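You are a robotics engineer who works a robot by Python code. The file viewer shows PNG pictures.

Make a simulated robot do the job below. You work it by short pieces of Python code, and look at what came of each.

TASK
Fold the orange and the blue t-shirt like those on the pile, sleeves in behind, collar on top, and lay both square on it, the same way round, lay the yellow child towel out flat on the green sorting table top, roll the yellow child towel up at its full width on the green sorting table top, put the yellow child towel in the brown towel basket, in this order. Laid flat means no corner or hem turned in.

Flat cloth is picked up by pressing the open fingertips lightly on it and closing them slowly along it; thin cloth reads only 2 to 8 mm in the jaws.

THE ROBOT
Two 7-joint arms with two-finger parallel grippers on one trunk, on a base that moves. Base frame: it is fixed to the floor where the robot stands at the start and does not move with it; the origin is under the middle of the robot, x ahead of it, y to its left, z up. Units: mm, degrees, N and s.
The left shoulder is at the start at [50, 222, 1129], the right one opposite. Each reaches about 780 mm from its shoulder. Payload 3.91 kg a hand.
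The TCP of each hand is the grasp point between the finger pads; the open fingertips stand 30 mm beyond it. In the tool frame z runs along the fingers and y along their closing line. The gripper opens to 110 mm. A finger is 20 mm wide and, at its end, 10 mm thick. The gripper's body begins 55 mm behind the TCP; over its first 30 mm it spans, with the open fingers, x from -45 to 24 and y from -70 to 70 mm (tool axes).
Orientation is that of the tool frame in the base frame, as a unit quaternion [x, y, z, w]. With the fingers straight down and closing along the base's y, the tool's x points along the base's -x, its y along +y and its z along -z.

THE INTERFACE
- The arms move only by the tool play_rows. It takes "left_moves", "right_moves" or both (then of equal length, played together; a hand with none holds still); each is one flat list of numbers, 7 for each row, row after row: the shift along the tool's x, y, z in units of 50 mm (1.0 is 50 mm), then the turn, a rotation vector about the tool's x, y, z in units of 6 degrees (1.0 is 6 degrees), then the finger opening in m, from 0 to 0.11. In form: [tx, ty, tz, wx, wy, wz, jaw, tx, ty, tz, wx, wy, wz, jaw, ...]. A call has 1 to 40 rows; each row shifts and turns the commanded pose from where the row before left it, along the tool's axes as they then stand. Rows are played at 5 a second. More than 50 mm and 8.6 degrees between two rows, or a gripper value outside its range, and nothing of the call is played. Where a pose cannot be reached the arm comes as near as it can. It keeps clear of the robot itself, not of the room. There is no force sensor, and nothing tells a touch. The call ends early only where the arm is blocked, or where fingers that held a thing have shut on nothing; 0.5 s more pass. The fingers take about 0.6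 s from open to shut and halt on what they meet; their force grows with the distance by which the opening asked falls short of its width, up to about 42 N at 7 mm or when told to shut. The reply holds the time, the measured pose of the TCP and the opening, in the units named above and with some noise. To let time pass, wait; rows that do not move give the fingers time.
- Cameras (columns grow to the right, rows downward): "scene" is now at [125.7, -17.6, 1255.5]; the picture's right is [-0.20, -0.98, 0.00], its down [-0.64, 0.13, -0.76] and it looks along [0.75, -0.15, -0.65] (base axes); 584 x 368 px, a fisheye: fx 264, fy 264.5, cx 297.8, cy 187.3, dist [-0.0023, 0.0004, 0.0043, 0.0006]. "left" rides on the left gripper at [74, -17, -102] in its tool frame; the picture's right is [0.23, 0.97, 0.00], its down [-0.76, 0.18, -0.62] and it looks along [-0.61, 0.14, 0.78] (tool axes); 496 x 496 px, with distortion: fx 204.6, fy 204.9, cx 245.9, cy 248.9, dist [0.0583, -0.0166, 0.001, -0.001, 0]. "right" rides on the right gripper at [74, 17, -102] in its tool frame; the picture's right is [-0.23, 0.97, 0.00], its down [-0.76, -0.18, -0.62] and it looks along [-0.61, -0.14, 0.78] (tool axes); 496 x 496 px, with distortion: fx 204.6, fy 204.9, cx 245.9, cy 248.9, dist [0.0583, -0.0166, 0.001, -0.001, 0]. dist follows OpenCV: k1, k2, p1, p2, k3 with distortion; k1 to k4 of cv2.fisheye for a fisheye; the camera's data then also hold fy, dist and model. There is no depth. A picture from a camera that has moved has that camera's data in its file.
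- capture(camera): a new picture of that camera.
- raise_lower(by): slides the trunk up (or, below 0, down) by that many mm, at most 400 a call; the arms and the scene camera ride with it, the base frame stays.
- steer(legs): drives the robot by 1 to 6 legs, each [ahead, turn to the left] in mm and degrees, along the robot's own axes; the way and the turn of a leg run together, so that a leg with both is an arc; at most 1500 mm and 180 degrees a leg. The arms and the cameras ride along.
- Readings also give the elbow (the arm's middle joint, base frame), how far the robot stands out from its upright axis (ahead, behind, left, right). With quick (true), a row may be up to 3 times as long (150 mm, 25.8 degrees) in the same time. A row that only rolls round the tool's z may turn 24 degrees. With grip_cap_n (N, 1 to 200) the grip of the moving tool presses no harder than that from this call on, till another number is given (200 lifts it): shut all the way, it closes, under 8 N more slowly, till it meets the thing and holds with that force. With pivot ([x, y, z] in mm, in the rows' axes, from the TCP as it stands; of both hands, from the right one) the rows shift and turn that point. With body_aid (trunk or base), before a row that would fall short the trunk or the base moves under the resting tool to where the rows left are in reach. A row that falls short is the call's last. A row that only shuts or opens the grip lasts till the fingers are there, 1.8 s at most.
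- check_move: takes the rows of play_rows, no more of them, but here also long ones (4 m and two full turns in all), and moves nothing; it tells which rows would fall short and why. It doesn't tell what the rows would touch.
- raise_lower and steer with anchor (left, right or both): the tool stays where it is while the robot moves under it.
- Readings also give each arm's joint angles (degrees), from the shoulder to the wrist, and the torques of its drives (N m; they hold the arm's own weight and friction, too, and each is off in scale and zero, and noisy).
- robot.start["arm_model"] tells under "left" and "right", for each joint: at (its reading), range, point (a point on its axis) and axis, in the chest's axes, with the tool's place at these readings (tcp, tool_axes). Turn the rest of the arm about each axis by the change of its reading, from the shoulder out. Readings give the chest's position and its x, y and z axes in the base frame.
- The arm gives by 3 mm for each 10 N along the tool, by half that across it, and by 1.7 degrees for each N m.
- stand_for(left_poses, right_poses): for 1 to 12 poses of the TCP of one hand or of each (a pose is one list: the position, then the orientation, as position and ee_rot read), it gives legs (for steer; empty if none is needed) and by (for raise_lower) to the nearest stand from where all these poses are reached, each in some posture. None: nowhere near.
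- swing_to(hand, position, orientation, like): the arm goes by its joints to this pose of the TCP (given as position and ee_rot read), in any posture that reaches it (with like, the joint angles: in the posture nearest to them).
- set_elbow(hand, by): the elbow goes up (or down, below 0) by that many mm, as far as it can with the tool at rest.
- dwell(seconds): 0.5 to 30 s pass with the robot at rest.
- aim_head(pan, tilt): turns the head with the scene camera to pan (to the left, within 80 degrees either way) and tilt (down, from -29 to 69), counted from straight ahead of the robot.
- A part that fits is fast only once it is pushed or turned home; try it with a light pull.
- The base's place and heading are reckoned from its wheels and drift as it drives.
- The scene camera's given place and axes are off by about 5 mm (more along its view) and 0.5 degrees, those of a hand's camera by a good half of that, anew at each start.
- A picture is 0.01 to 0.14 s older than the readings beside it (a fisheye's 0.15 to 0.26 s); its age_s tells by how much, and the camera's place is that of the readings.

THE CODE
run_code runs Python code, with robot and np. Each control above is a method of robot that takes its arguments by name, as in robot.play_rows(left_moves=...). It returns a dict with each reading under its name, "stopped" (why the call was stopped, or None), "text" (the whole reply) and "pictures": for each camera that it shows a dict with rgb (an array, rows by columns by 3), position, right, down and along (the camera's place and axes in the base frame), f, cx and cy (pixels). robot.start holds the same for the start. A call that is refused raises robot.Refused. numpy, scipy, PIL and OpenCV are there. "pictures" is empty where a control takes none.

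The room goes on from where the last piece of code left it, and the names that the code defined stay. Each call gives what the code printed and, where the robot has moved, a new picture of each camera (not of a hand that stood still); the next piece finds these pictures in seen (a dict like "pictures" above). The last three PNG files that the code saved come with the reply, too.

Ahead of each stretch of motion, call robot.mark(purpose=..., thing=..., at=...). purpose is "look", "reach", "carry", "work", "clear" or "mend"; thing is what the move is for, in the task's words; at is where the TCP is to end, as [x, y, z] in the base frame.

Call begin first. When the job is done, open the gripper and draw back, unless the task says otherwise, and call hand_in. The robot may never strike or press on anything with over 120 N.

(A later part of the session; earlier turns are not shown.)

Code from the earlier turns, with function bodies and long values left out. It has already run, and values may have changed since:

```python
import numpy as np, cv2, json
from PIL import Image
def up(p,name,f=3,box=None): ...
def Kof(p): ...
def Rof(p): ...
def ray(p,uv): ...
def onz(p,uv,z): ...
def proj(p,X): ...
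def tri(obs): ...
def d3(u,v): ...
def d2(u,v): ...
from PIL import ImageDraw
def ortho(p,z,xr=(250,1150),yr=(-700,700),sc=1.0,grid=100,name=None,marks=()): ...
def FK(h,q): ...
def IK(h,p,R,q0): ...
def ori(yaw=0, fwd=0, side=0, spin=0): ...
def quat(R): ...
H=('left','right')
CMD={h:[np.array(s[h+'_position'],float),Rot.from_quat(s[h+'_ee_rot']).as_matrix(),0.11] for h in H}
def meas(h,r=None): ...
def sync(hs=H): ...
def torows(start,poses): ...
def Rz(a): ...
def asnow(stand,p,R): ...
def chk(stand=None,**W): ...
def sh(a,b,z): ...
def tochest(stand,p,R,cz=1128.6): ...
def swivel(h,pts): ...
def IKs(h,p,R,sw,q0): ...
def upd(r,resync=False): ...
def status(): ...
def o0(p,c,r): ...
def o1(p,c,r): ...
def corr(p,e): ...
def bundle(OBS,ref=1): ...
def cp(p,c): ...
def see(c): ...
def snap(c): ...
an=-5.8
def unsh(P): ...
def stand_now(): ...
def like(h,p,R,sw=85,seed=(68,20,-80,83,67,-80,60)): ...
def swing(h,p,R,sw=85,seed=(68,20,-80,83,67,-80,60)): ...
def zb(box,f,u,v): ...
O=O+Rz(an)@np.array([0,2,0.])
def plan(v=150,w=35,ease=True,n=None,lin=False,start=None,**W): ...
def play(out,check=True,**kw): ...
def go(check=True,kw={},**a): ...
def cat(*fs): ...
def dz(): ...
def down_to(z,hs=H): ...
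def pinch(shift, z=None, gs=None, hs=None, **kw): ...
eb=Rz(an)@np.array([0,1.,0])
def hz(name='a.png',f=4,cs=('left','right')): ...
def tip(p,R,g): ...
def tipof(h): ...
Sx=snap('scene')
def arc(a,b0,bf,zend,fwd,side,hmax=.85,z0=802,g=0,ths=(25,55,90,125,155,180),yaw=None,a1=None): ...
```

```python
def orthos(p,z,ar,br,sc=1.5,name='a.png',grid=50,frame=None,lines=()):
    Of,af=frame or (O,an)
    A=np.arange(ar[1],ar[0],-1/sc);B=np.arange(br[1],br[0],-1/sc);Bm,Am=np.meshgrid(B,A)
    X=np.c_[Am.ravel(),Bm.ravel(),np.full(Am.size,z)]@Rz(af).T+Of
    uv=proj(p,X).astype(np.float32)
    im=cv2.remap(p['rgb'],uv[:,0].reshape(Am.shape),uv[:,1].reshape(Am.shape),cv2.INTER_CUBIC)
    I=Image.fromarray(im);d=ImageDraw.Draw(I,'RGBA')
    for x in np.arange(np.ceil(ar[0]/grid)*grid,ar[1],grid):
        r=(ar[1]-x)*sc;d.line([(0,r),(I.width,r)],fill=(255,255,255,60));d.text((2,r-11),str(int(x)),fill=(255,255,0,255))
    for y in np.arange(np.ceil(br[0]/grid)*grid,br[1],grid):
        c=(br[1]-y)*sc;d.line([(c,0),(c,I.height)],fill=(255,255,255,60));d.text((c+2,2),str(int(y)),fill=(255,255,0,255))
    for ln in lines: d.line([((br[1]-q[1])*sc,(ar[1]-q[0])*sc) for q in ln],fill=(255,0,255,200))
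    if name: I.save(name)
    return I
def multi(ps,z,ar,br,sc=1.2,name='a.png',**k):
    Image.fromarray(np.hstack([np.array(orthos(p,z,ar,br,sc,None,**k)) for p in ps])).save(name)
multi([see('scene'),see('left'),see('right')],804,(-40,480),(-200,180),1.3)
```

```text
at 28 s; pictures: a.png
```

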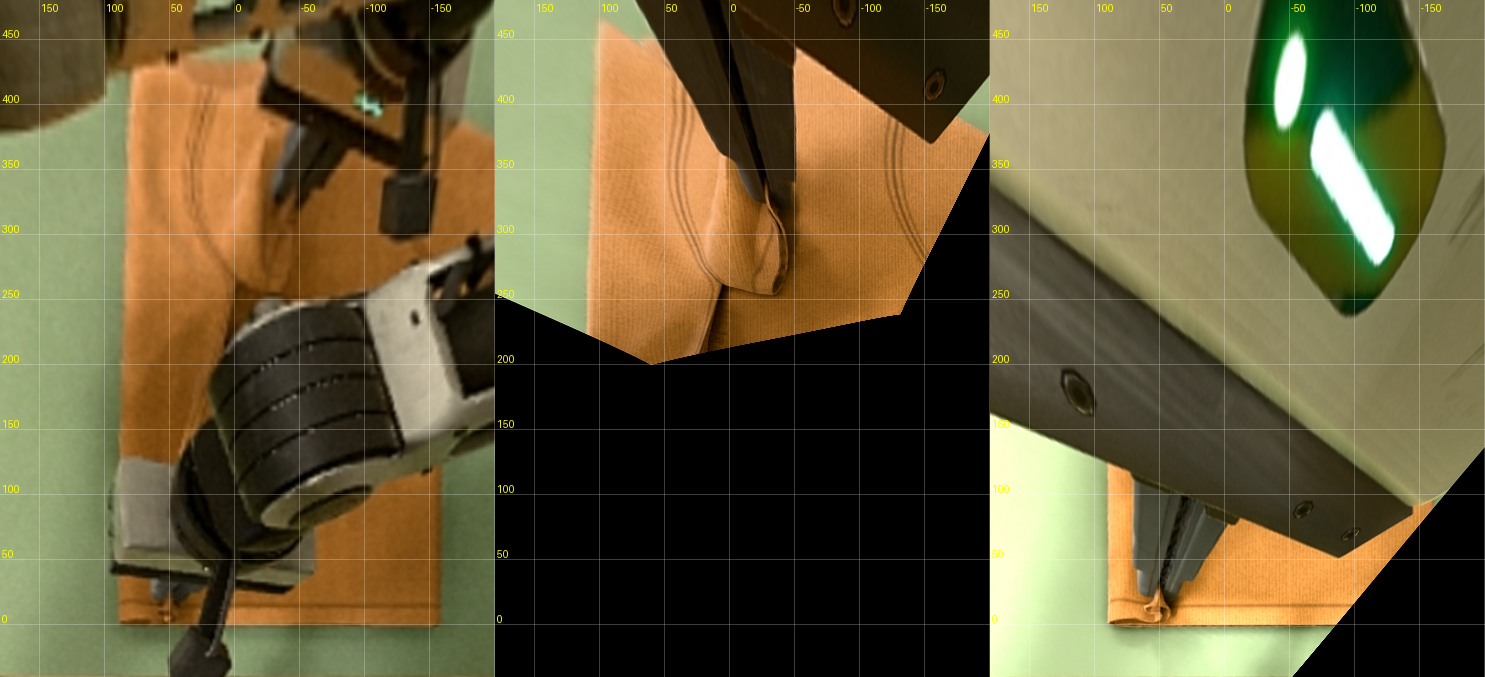

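```python
robot.mark(purpose='work',thing='orange t-shirt',at=sh(322,-32,842).tolist())
play(cat(dict(v=50,left=[tip(sh(322,-30,828),ori(an,14,22),0),tip(sh(322,-18,815),ori(an,14,22),0)],right=[tip(sh(28,53,820),ori(an,0,22),0),tip(sh(28,58,813),ori(an,0,22),0)]),
 dict(n=4,ease=False,left=[tip(sh(322,-32,820),ori(an,14,22),.036)],right=[tip(sh(28,44,818),ori(an,0,22),.036)])))
multi([snap('scene'),snap('left'),snap('right')],806,(-40,480),(-200,180),1.3)
```

```text
at 30 s; pictures: scene, right, left, a.png
```

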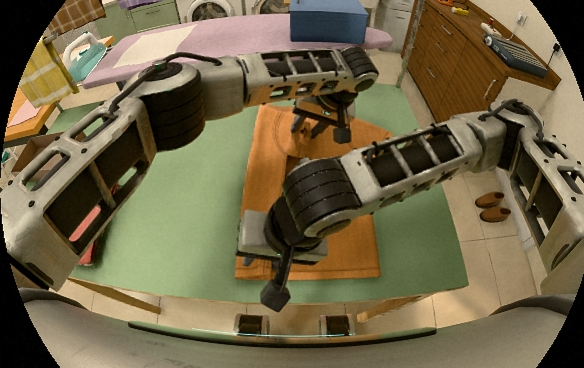

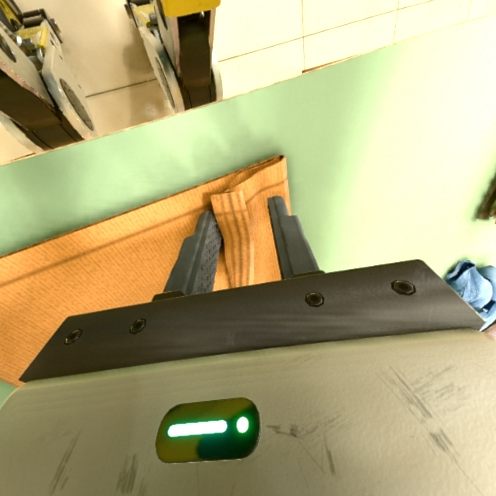

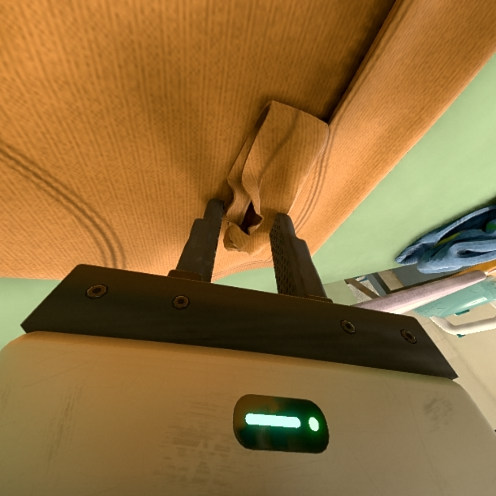

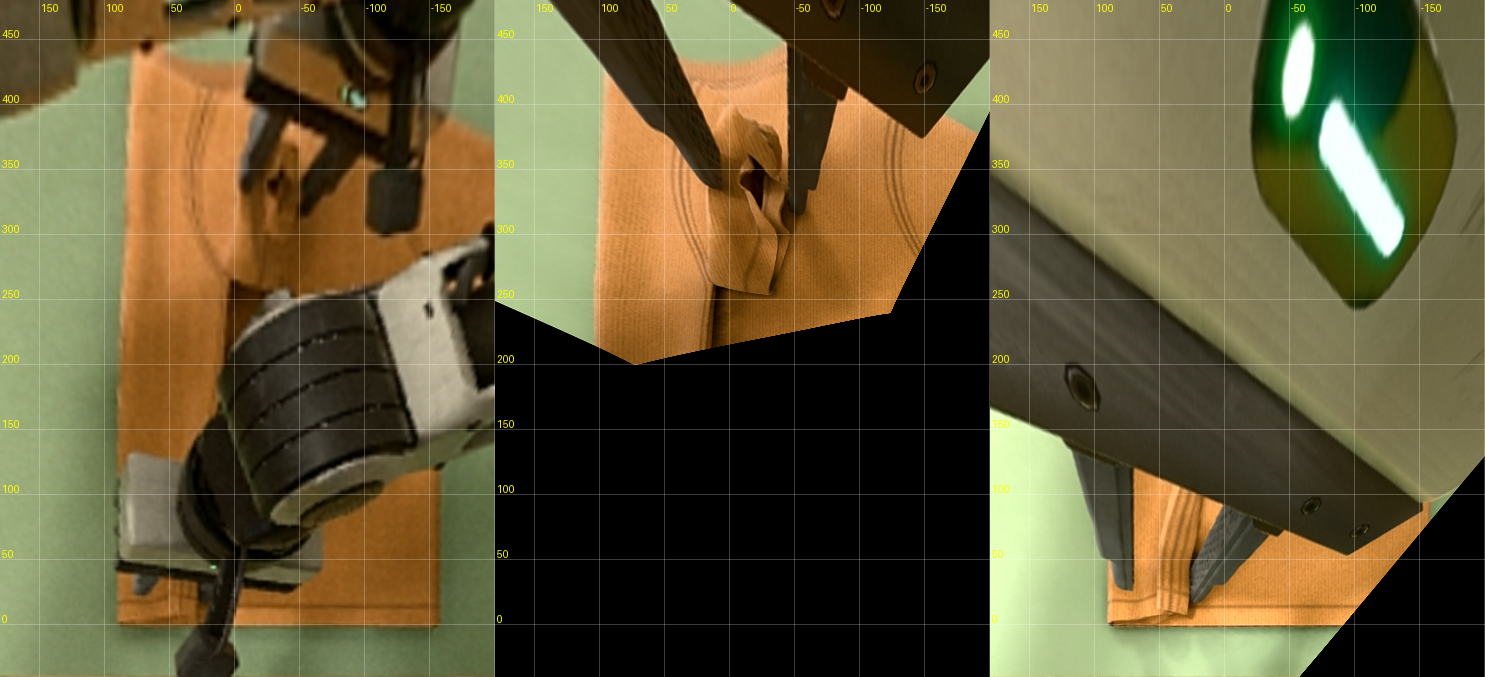

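```python
robot.mark(purpose='work',thing='orange t-shirt',at=sh(330,-100,900).tolist())
play(cat(dict(v=70,left=[tip(sh(328,-34,813),ori(an,14,0),.036),tip(sh(332,-70,811),ori(an,14,0),.036),tip(sh(334,-104,811),ori(an,16,0),.036),tip(sh(325,-110,880),ori(an,16,0),.04)],
  right=[tip(sh(22,42,809),ori(an,0,0),.036),tip(sh(22,14,808),ori(an,0,0),.036),tip(sh(22,-15,808),ori(an,0,0),.036),tip(sh(30,-40,880),ori(an,0,0),.04)])))
multi([snap('scene'),snap('left'),snap('right')],806,(-40,480),(-200,180),1.3)
```

```text
at 34 s; pictures: scene, right, left, a.png
```

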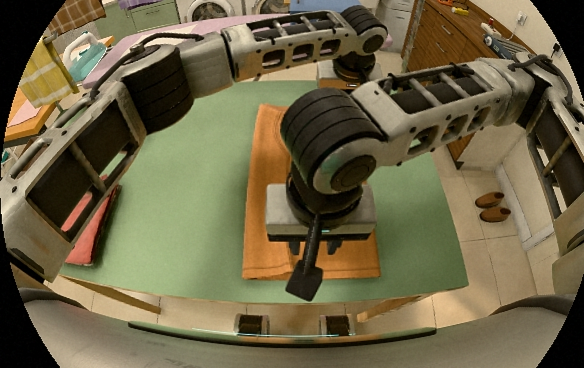

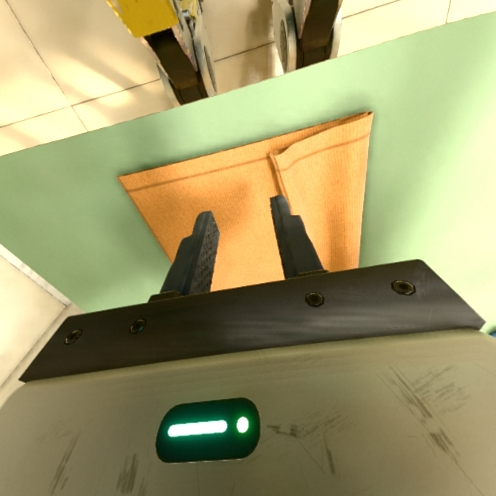

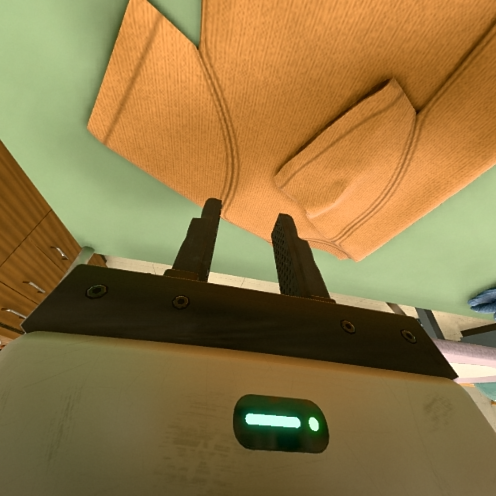

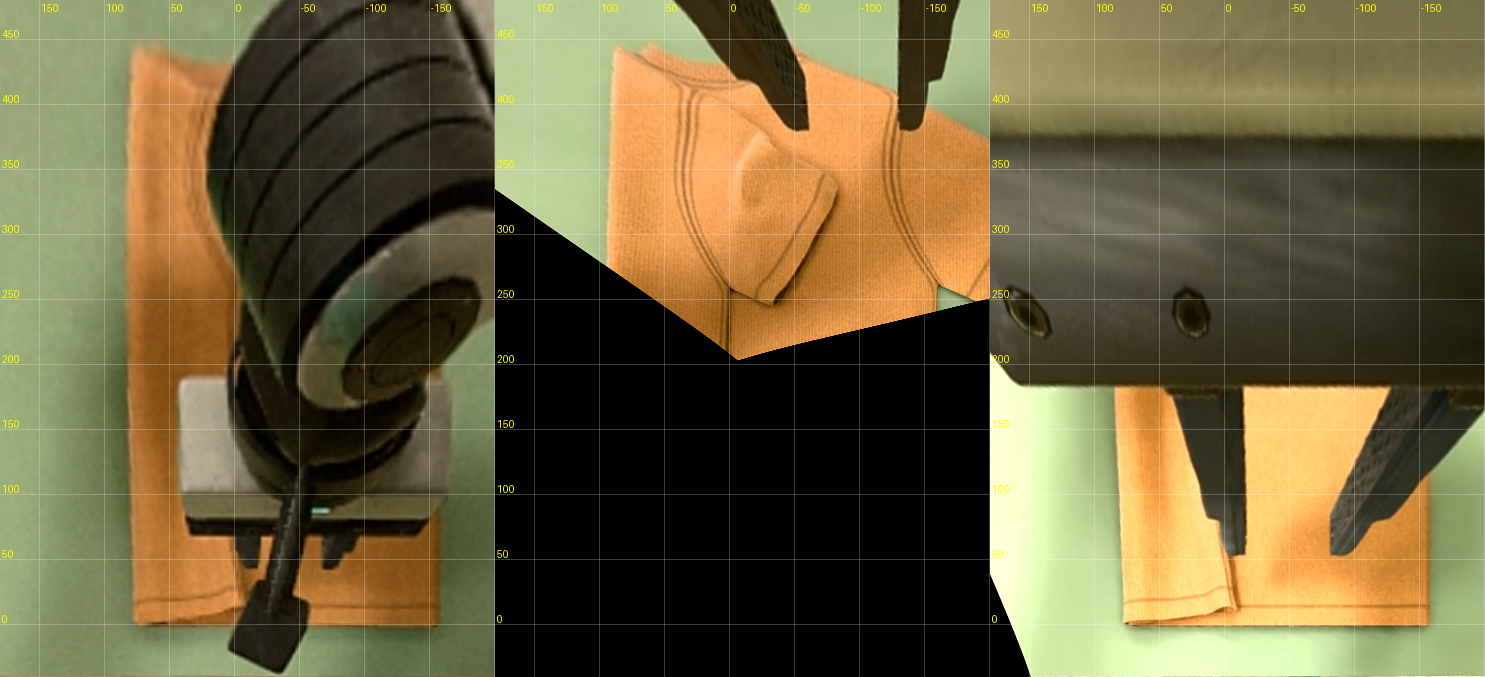

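```python
robot.mark(purpose='reach',thing='orange t-shirt',at=sh(322,-232,831).tolist())
go(v=200,left=[(sh(300,-10,930),ori(an,5),.046),(sh(170,15,930),ori(an),.046),(sh(45,-90,905),ori(an),.046),(sh(28,-144,850),ori(an),.046)],
   right=[(sh(60,-215,925),ori(an),.046),(sh(215,-262,925),ori(an),.046),(sh(312,-240,905),ori(an),.046),(sh(322,-232,850),ori(an),.046)])
multi([snap('left'),snap('right')],802,(-40,400),(-300,-50),2)
for h in H: print(unsh(tipof(h)))
```

```text
[  28. -144.  820.]
[ 322. -232.  820.]
at 38 s; pictures: scene, right, left, a.png
```

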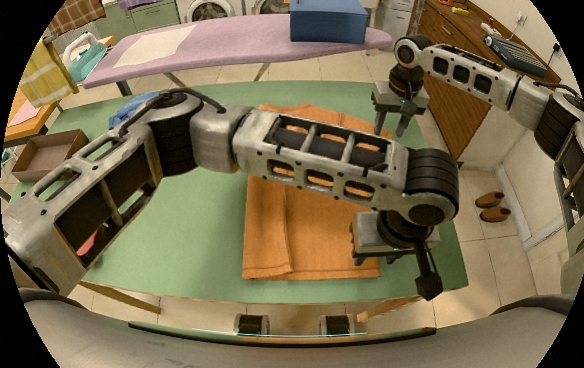

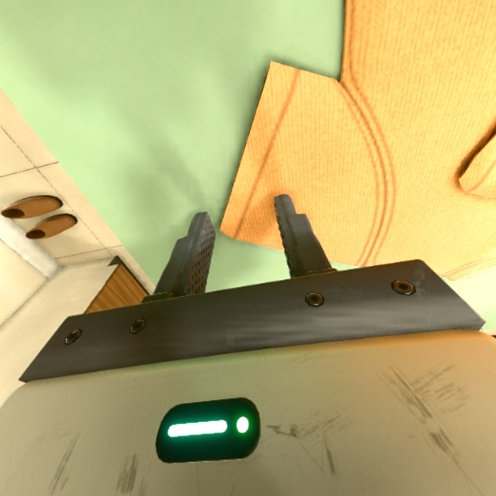

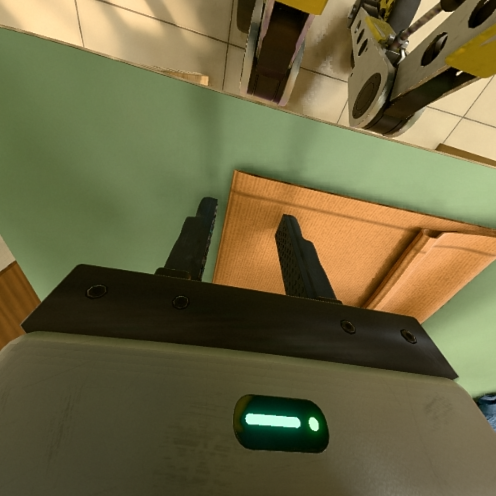

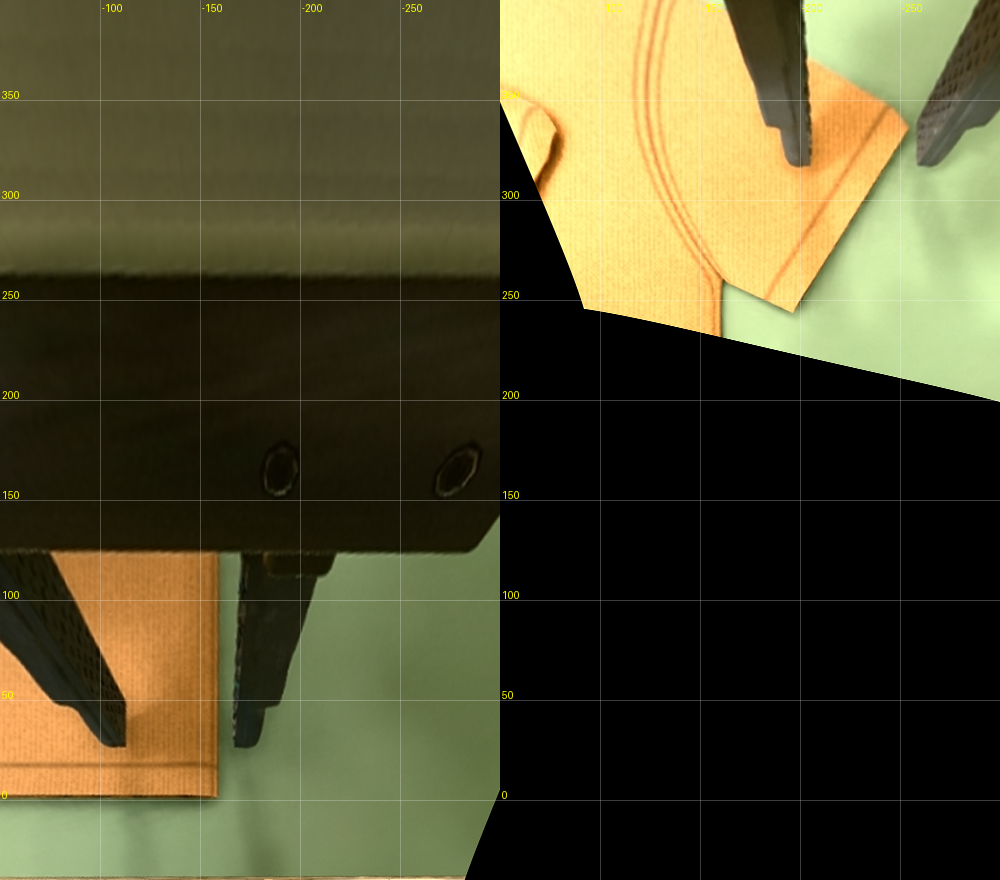

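```python
robot.mark(purpose='work',thing='orange t-shirt',at=sh(320,-222,830.5).tolist())
go(v=40,left=[(sh(26,-152,830.7),ori(an),.034)],right=[(sh(320,-239,830.7),ori(an),.038)]);dz()
pinch({'left':eb*1.05,'right':eb*1.05},z=830.5);dz();hz()
for h in H: print(unsh(tipof(h)))
```

```text
left cmd [ 396.2 -433.9  830.7] err [-0.   0.3  1.3] gap 33.6 tq [8.15, -4.72, 6.02, 1.31, -0.06, 0.73, 0.05]
right cmd [ 679.9 -550.1  830.7] err [0.5 1.7 0.5] gap 39.1 tq [11.37, 1.36, 4.3, -0.41, -0.29, -0.12, -0.03]
left cmd [ 397.8 -418.2  830.5] err [-1.  -2.   1.7] gap 2.4 tq [8.82, -2.59, 5.0, 1.43, 0.05, -0.42, 0.01]
right cmd [ 681.7 -532.4  830.5] err [ 0.6 -0.8  1. ] gap 2.2 tq [10.28, -1.92, 4.46, 0.59, 0.4, 0.57, 0.04]
[  26.  -136.3  800.5]
[ 320.  -221.2  800.5]
at 41 s; pictures: scene, right, left, a.png
```

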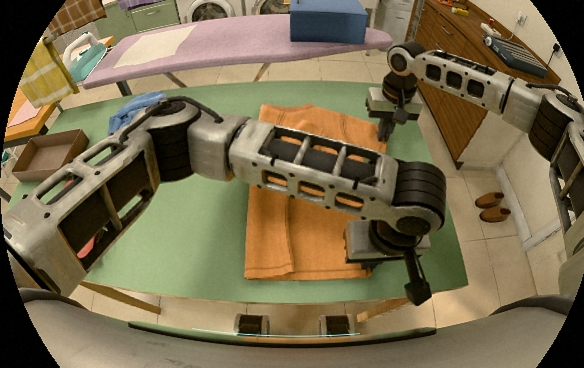

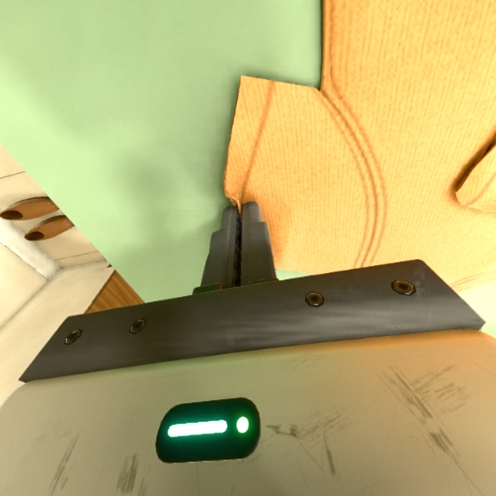

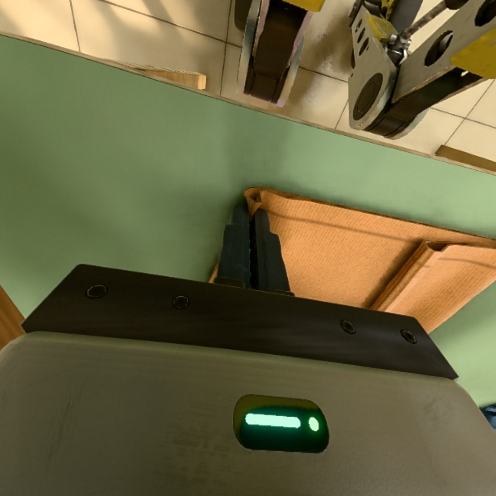

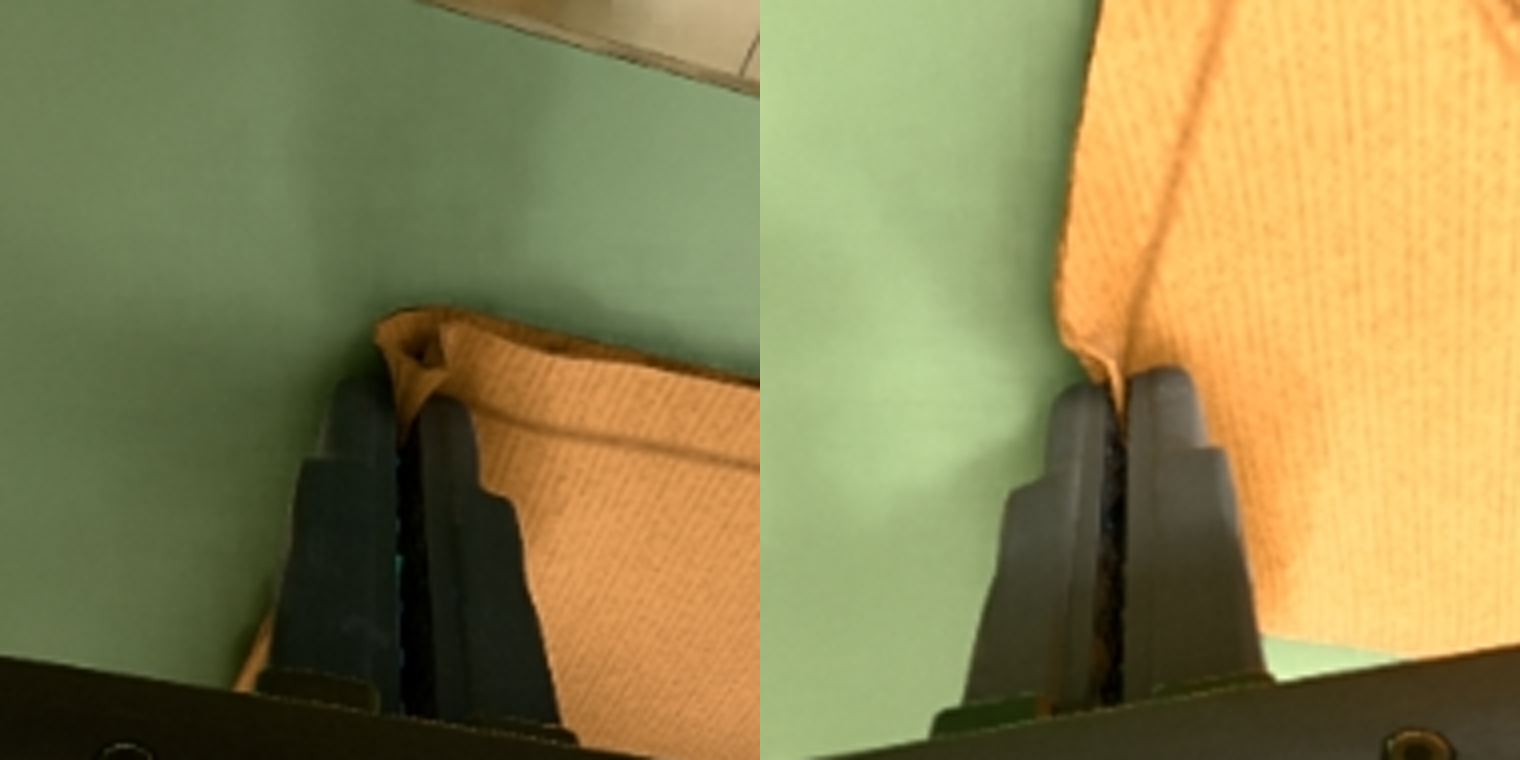

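```python
robot.mark(purpose='work',thing='orange t-shirt',at=sh(320,33,848).tolist())
go(v=130,right=arc(320,-222,-103,823,16,-32),left=arc(26,-137,-96.5,816,0,-35,hmax=.95))
dz();multi([snap('scene'),snap('left'),snap('right')],808,(-40,480),(-180,180),1.3)
```

```text
left cmd [ 407.6 -321.2  840.6] err [-0.3 -0.5 -0.3] gap 2.2 tq [8.8, -0.78, 5.84, 3.85, -0.07, 0.54, 0.05]
right cmd [ 699.  -280.4  847.5] err [ 0.  1. -1.] gap 1.9 tq [12.39, -1.52, 2.41, -1.7, -0.56, -0.49, -0.03]
at 45 s; pictures: scene, right, left, a.png
```

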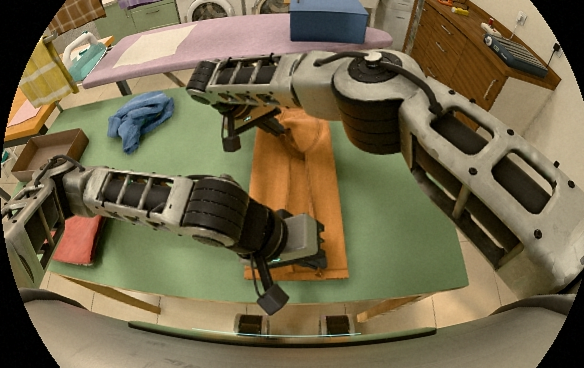

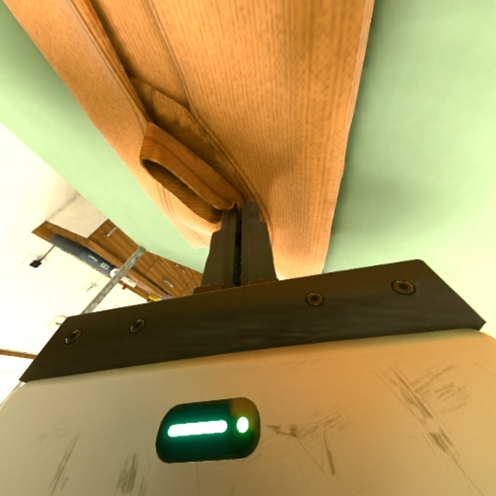

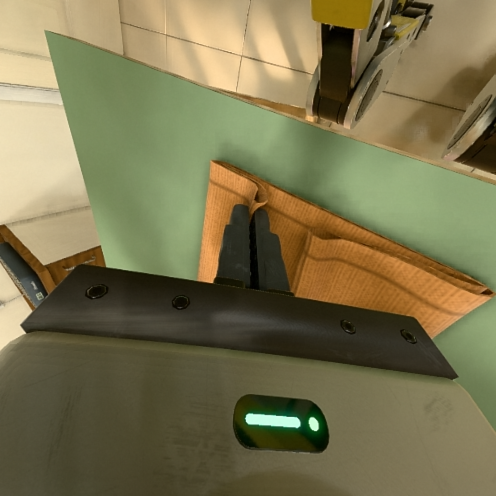

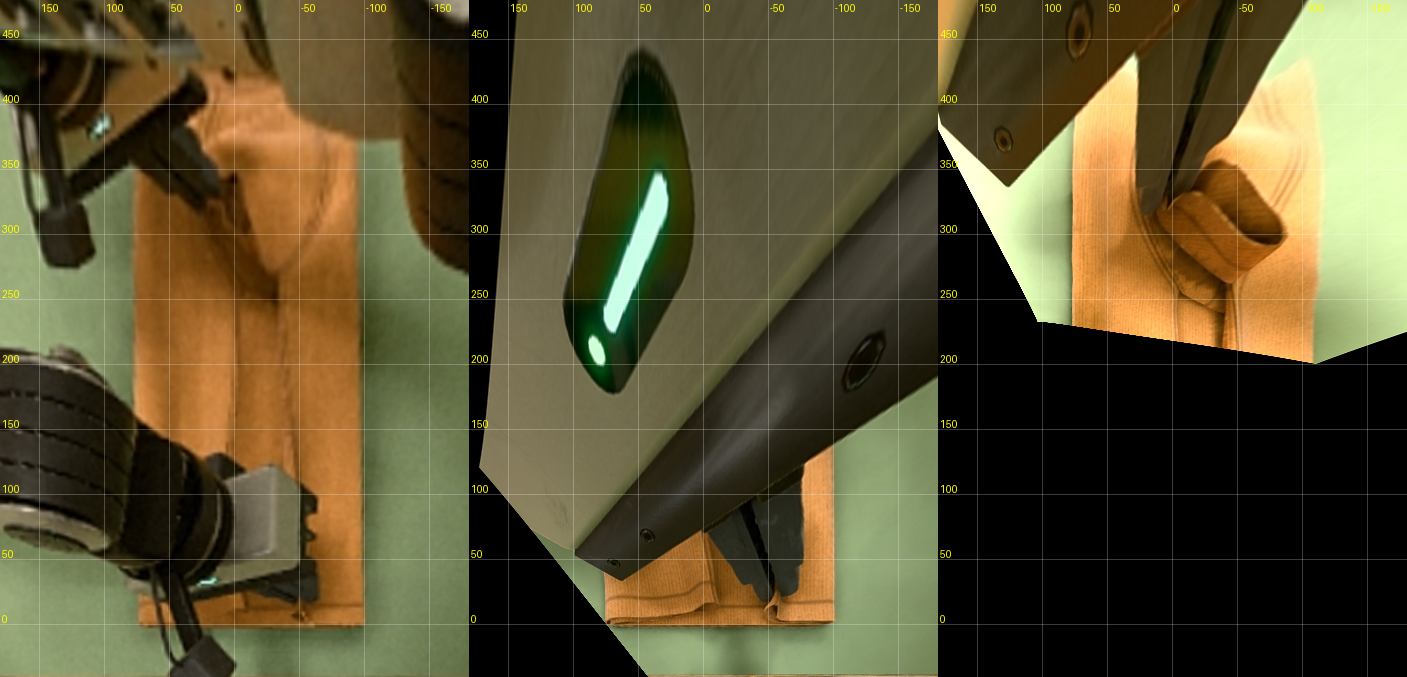

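```python
robot.mark(purpose='clear',thing='orange t-shirt',at=sh(300,60,920).tolist())
play(cat(dict(v=50,right=[tip(sh(320,24,820),ori(an,16,-32),0)],left=[tip(sh(26,-51,814),ori(an,0,-35),0)]),
 dict(n=3,ease=False,right=[tip(sh(320,36,828),ori(an,16,-24),.036)],left=[tip(sh(26,-40,821),ori(an,0,-24),.03)])))
multi([snap('scene'),snap('left'),snap('right')],808,(-40,480),(-180,180),1.3)
```

```text
at 47 s; pictures: scene, right, left, a.png
```

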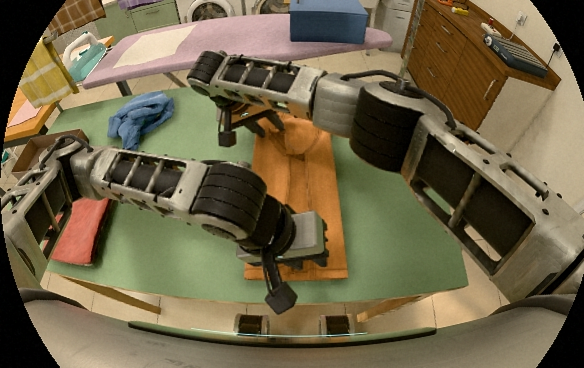

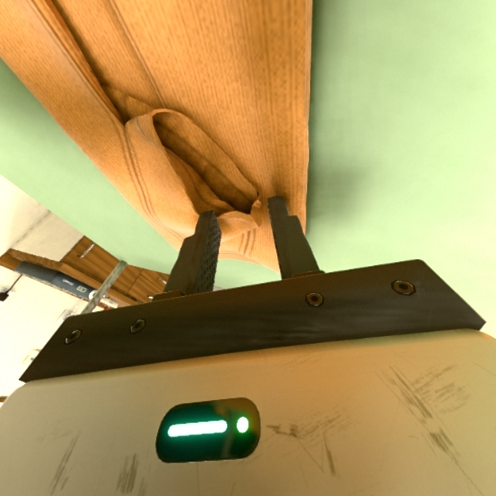

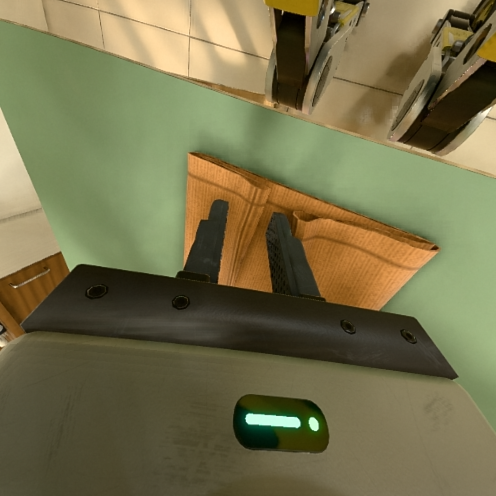

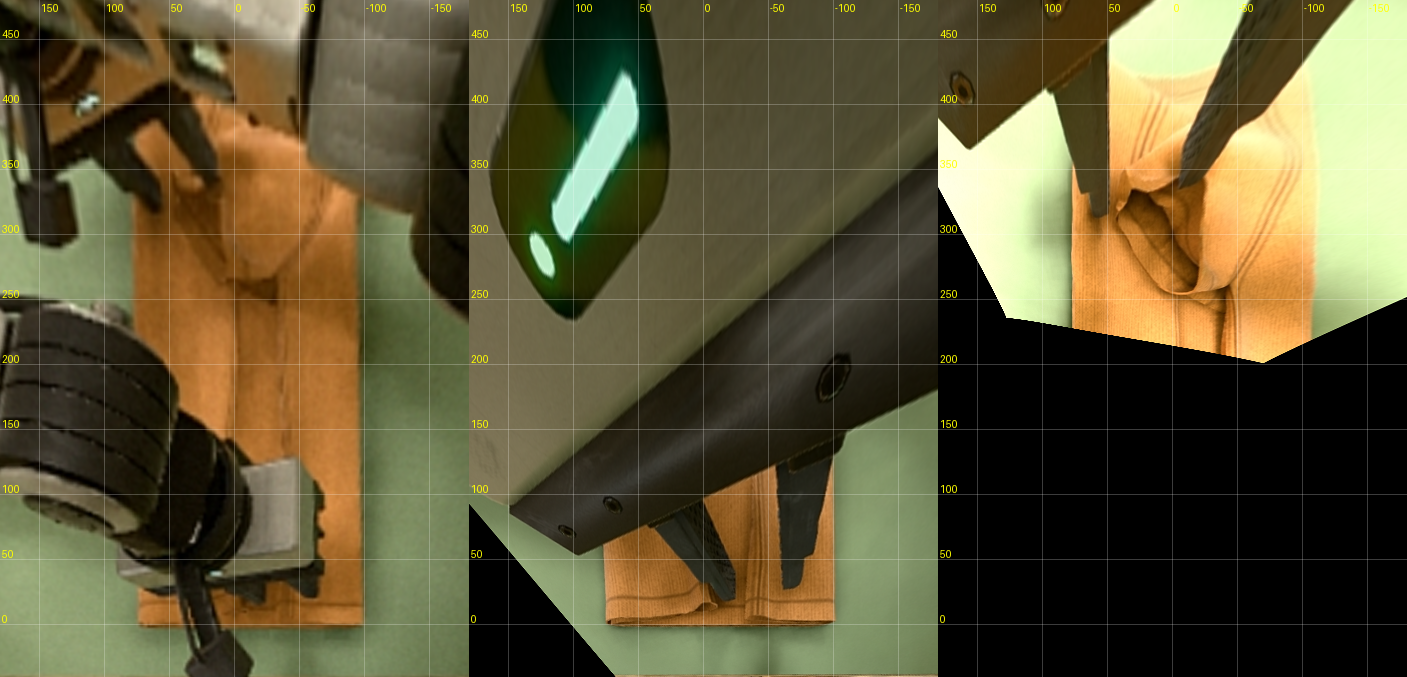

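```python
robot.mark(purpose='work',thing='orange t-shirt',at=sh(305,62,850).tolist())
pl=cat(dict(v=70,right=[tip(sh(305,14,826),ori(an,14,0),.036),tip(sh(305,40,819),ori(an,14,0),.036),tip(sh(308,70,819),ori(an,14,0),.036),tip(sh(300,66,880),ori(an,12,0),.036)],
   left=[tip(sh(28,-30,850),ori(an,0,-15),.034),tip(sh(28,10,880),ori(an,0,-5,-15),.034),tip(sh(25,50,890),ori(an,0,0,-35),.034),tip(sh(20,90,900),ori(an,0,0,-60),.034)]))
play(pl)
robot.mark(purpose='reach',thing='orange t-shirt',at=sh(8,-80,900).tolist())
go(v=220,w=42,right=[tip(sh(200,-60,910),ori(an,5,0,35),.036),tip(sh(10,-85,880),ori(an,8,0,90),.036)],left=[tip(sh(15,80,895),ori(an,4,0,-78),.036),tip(sh(10,62,880),ori(an,8,0,-90),.036)])
status();multi([snap('scene'),snap('left'),snap('right')],806,(-40,480),(-180,180),1.3)
```

```text
Traceback (most recent call last):
  File "code25", line 7, in <module>
    go(v=220,w=42,right=[tip(sh(200,-60,910),ori(an,5,0,35),.036),tip(sh(10,-85,880),ori(an,8,0,90),.036)],left=[tip(sh(15,80,895),ori(an,4,0,-78),.036),tip(sh(10,62,880),ori(an,8,0,-90),.036)])
    ~~^^^^^^^^^^^^^^^^^^^^^^^^^^^^^^^^^^^^^^^^^^^^^^^^^^^^^^^^^^^^^^^^^^^^^^^^^^^^^^^^^^^^^^^^^^^^^^^^^^^^^^^^^^^^^^^^^^^^^^^^^^^^^^^^^^^^^^^^^^^^^^^^^^^^^^^^^^^^^^^^^^^^^^^^^^^^^^^^^^^^^^^^^^^^
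  File "code14", line 40, in go
    def go(check=True,kw={},**a): return play(plan(**a),check,**kw)
                                         ~~~~^^^^^^^^^^^^^^^^^^^^^^
  File "code14", line 34, in play
    if 'every row is in reach' not in t: raise RuntimeError('NOT PLAYED: '+t)
                                         ^^^^^^^^^^^^^^^^^^^^^^^^^^^^^^^^^^^^
RuntimeError: NOT PLAYED: right hand would fall short: row 12, 13 (row 12: joint 4 at its end (1 is at the shoulder); short by 7.0 mm and 2.0 degrees; the last pose is in reach with the trunk moved by 100.0 mm; with body_aid the robot looks for a place from which the rows are in reach)
at 50 s; pictures: scene, right, left
```

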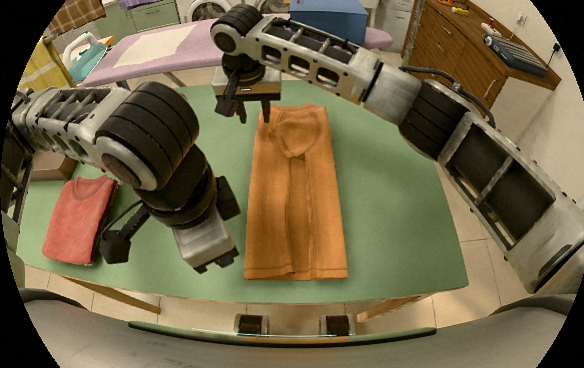

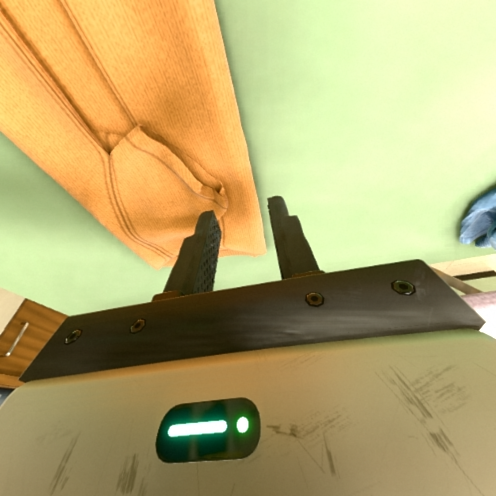

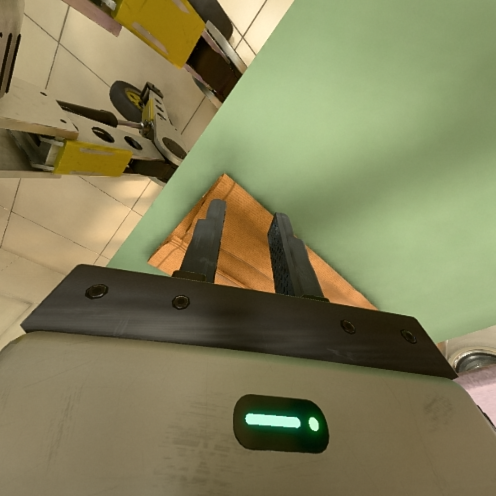

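```python
multi([snap('scene'),snap('right')],806,(-40,480),(-180,180),1.6)
for f in (0,3,5,8):
  for ff in (5,12,20):
    t=chk(right=[tip(sh(200,-60,910),ori(an,5,0,35),.036),tip(sh(20,-80,850),ori(an,0,0,90),.036),tip(sh(8,-80,801),ori(an,f,0,90),.036),tip(sh(215,-80,990),ori(an,5,0,90),0),tip(sh(415,-80,820),ori(an,ff,0,90),0)],
      left=[tip(sh(15,80,895),ori(an,4,0,-78),.036),tip(sh(20,58,850),ori(an,0,0,-90),.036),tip(sh(8,58,801),ori(an,f,0,-90),.036),tip(sh(215,58,990),ori(an,5,0,-90),0),tip(sh(415,58,820),ori(an,ff,0,-90),0)])
    print(f,ff,t[:260])
```

```text
0 5 left hand would fall short: row 1, 2 (row 1: joint 4 at its end (1 is at the shoulder); short by 8.0 mm and 11.0 degrees; the last pose is in reach with the trunk moved by -100.0 mm; with body_aid the robot looks for a place from which the rows are in reach)
0 12 left hand would fall short: row 1, 2 (row 1: joint 4 at its end (1 is at the shoulder); short by 8.0 mm and 11.0 degrees; the last pose is in reach with the trunk moved by -100.0 mm; with body_aid the robot looks for a place from which the rows are in reach)
0 20 left hand would fall short: row 1, 2 (row 1: joint 4 at its end (1 is at the shoulder); short by 8.0 mm and 11.0 degrees; the last pose is in reach with the trunk moved by -100.0 mm; with body_aid the robot looks for a place from which the rows are in reach)
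3 5 left hand would fall short: row 1, 2 (row 1: joint 4 at its end (1 is at the shoulder); short by 8.0 mm and 11.0 degrees; the last pose is in reach with the trunk moved by -100.0 mm; with body_aid the robot looks for a place from which the rows are in reach)
3 12 left hand would fall short: row 1, 2 (row 1: joint 4 at its end (1 is at the shoulder); short by 8.0 mm and 11.0 degrees; the last pose is in reach with the trunk moved by -100.0 mm; with body_aid the robot looks for a place from which the rows are in reach)
3 20 left hand would fall short: row 1, 2 (row 1: joint 4 at its end (1 is at the shoulder); short by 8.0 mm and 11.0 degrees; the last pose is in reach with the trunk moved by -100.0 mm; with body_aid the robot looks for a place from which the rows are in reach)
5 5 left hand would fall short: row 1, 2 (row 1: joint 4 at its end (1 is at the shoulder); short by 8.0 mm and 11.0 degrees; the last pose is in reach with the trunk moved by -100.0 mm; with body_aid the robot looks for a place from which the rows are in reach)
5 12 left hand would fall short: row 1, 2 (row 1: joint 4 at its end (1 is at the shoulder); short by 8.0 mm and 11.0 degrees; the last pose is in reach with the trunk moved by -100.0 mm; with body_aid the robot looks for a place from which the rows are in reach)
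5 20 left hand would fall short: row 1, 2 (row 1: joint 4 at its end (1 is at the shoulder); short by 8.0 mm and 11.0 degrees; the last pose is in reach with the trunk moved by -100.0 mm; with body_aid the robot looks for a place from which the rows are in reach)
8 5 left hand would fall short: row 1, 2 (row 1: joint 4 at its end (1 is at the shoulder); short by 8.0 mm and 11.0 degrees; the last pose is in reach with the trunk moved by -100.0 mm; with body_aid the robot looks for a place from which the rows are in reach)
8 12 left hand would fall short: row 1, 2 (row 1: joint 4 at its end (1 is at the shoulder); short by 8.0 mm and 11.0 degrees; the last pose is in reach with the trunk moved by -100.0 mm; with body_aid the robot looks for a place from which the rows are in reach)
8 20 left hand would fall short: row 1, 2 (row 1: joint 4 at its end (1 is at the shoulder); short by 8.0 mm and 11.0 degrees; the last pose is in reach with the trunk moved by -100.0 mm; with body_aid the robot looks for a place from which the rows are in reach)
at 50 s; pictures: scene, a.png
```

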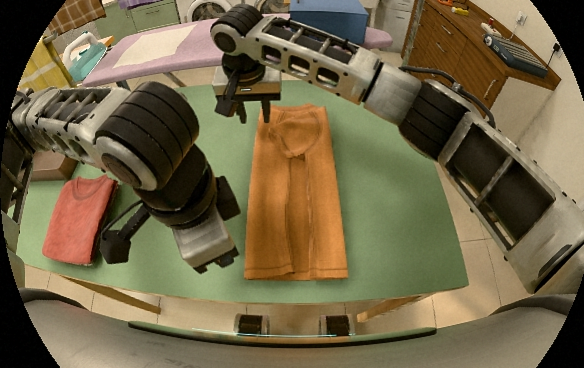

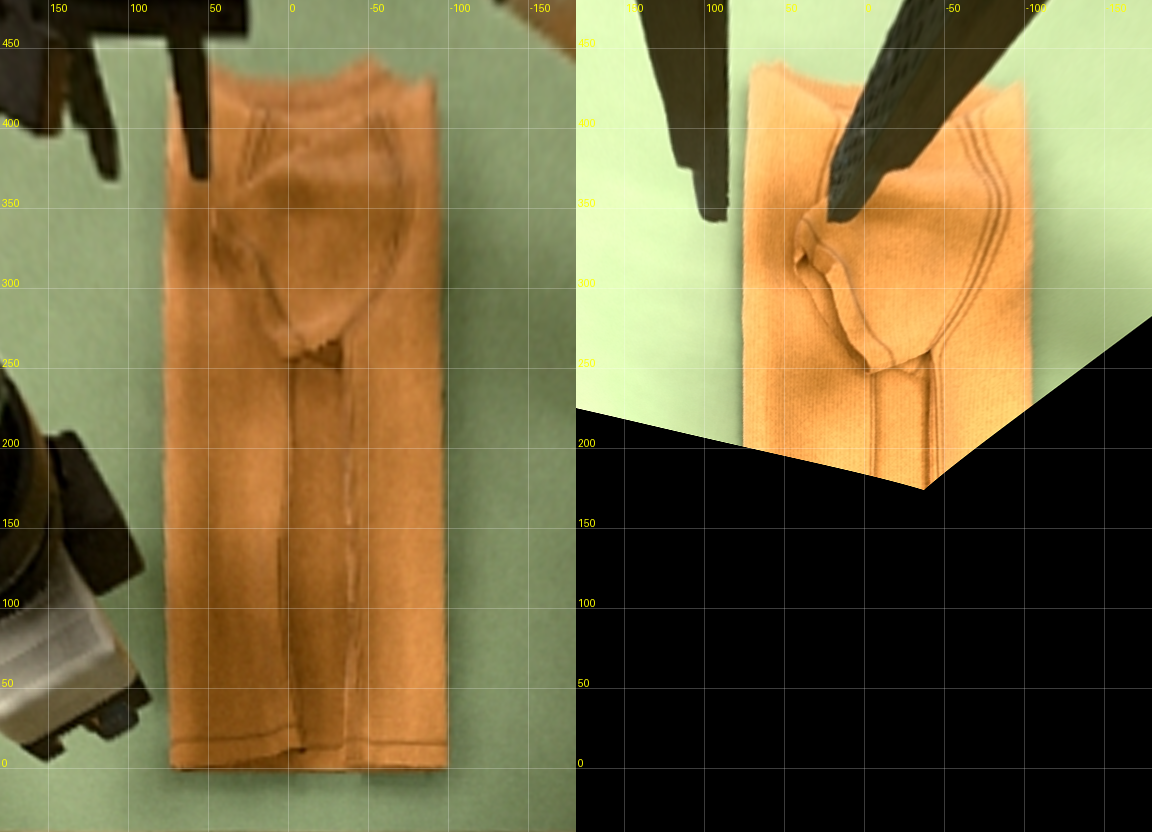

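```python
status()
def appr(f): return dict(right=[tip(sh(200,-60,890),ori(an,5,0,35),.036),tip(sh(40,-80,850),ori(an,0,0,85),.036),tip(sh(8,-80,812),ori(an,f,0,90),.036)],
      left=[tip(sh(35,70,865),ori(an,0,0,-78),.036),tip(sh(25,58,840),ori(an,0,0,-90),.036),tip(sh(8,56,812),ori(an,f,0,-90),.036)])
for f,ff in ((3,0),(6,-8),(9,-15)):
    a=appr(f)
    t=chk(right=a['right']+[tip(sh(215,-80,990),ori(an,0,0,90),0),tip(sh(405,-80,820),ori(an,ff,0,90),0)],left=a['left']+[tip(sh(215,56,990),ori(an,0,0,-90),0),tip(sh(405,56,820),ori(an,ff,0,-90),0)])
    print(f,ff,t[:500])
```

```text
left [414.6, -193.3, 929.3] cmd [ 414.7 -192.5  930. ] gap 33.4 q [84.0, 35.3, -87.1, 143.9, 86.5, -93.4, 48.9] elb [517.0, 77.0, 1102.0] tq [9.45, -0.34, 5.17, 0.03, 0.0, -0.12, 0.07]
right [683.3, -245.7, 908.9] cmd [ 684.6 -244.   909.3] gap 36.0 q [72.7, -4.9, -70.6, 66.7, 54.6, -95.8, 64.1] elb [484.9, -479.0, 1047.0] tq [13.58, -2.4, 5.24, 1.74, -0.16, 0.09, -0.03]
t 50.2 base [169.1, -267.4, -6.5] chest [173.4, -264.8, 1128.1] head [-0.1, 56.0]
3 0 left hand would fall short: row 5 (row 5: the arm is stretched; short by 9.0 mm and 0.0 degrees; no clear posture reaches the last pose from here; it does with the base 300.0 mm ahead and 0.0 to the left; with body_aid the robot looks for a place from which the rows are in reach)
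right hand would fall short: row 5 (row 5: the arm is stretched; short by 10.0 mm and 0.0 degrees; the last pose is in reach with the trunk moved by -100.0 mm; with body_aid the robot looks for a place from which the ro
6 -8 left hand would fall short: row 5 (row 5: joint 4 at its end (1 is at the shoulder); short by 41.0 mm and 1.0 degrees; no clear posture reaches the last pose from here; it does with the base 300.0 mm ahead and 0.0 to the left; it does with the tool turned by [-23.0, -19.0, 3.0] degrees about the base axes; with body_aid the robot looks for a place from which the rows are in reach)
right hand would fall short: row 5 (row 5: joint 4 at its end (1 is at the shoulder); short by 42.0 mm and 1.0 degre
9 -15 left hand would fall short: row 5 (row 5: the arm is stretched; short by 64.0 mm and 3.0 degrees; no clear posture reaches the last pose from here; it does with the base 300.0 mm ahead and 0.0 to the left and the trunk moved by -150.0; with body_aid the robot looks for a place from which the rows are in reach)
right hand would fall short: row 5 (row 5: the arm is stretched; short by 64.0 mm and 3.0 degrees; no clear posture reaches the last pose from here; it does with the base 200.0 mm ahead an
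at 50 s; pictures: scene
```

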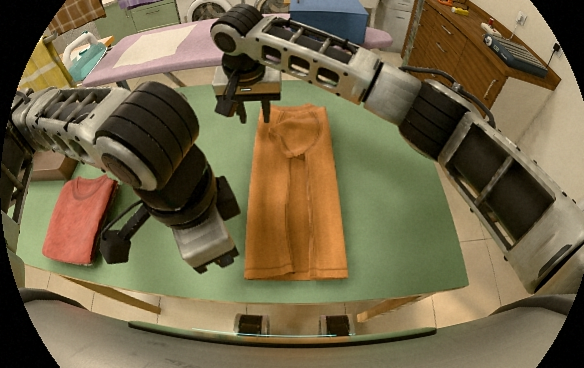

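```python
robot.mark(purpose='reach',thing='orange t-shirt',at=sh(8,-80,832).tolist())
a=appr(8)
play(cat(dict(v=200,w=42,**a),dict(v=30,right=[tip(sh(9,-80,801.3),ori(an,8,0,90),.036)],left=[tip(sh(10,56,801.3),ori(an,8,0,-90),.036)])))
dz();hz()
```

```text
left cmd [ 397.2 -224.9  831. ] err [-0.8 -0.9  2.5] gap 36.2 tq [7.04, 0.4, 3.21, 0.57, -0.25, 0.37, -0.06]
right cmd [ 382.4 -360.1  831. ] err [-1.  -1.5  2.3] gap 35.8 tq [5.14, -0.44, 2.22, 1.24, -0.09, 0.25, 0.05]
at 54 s; pictures: scene, right, left, a.png
```

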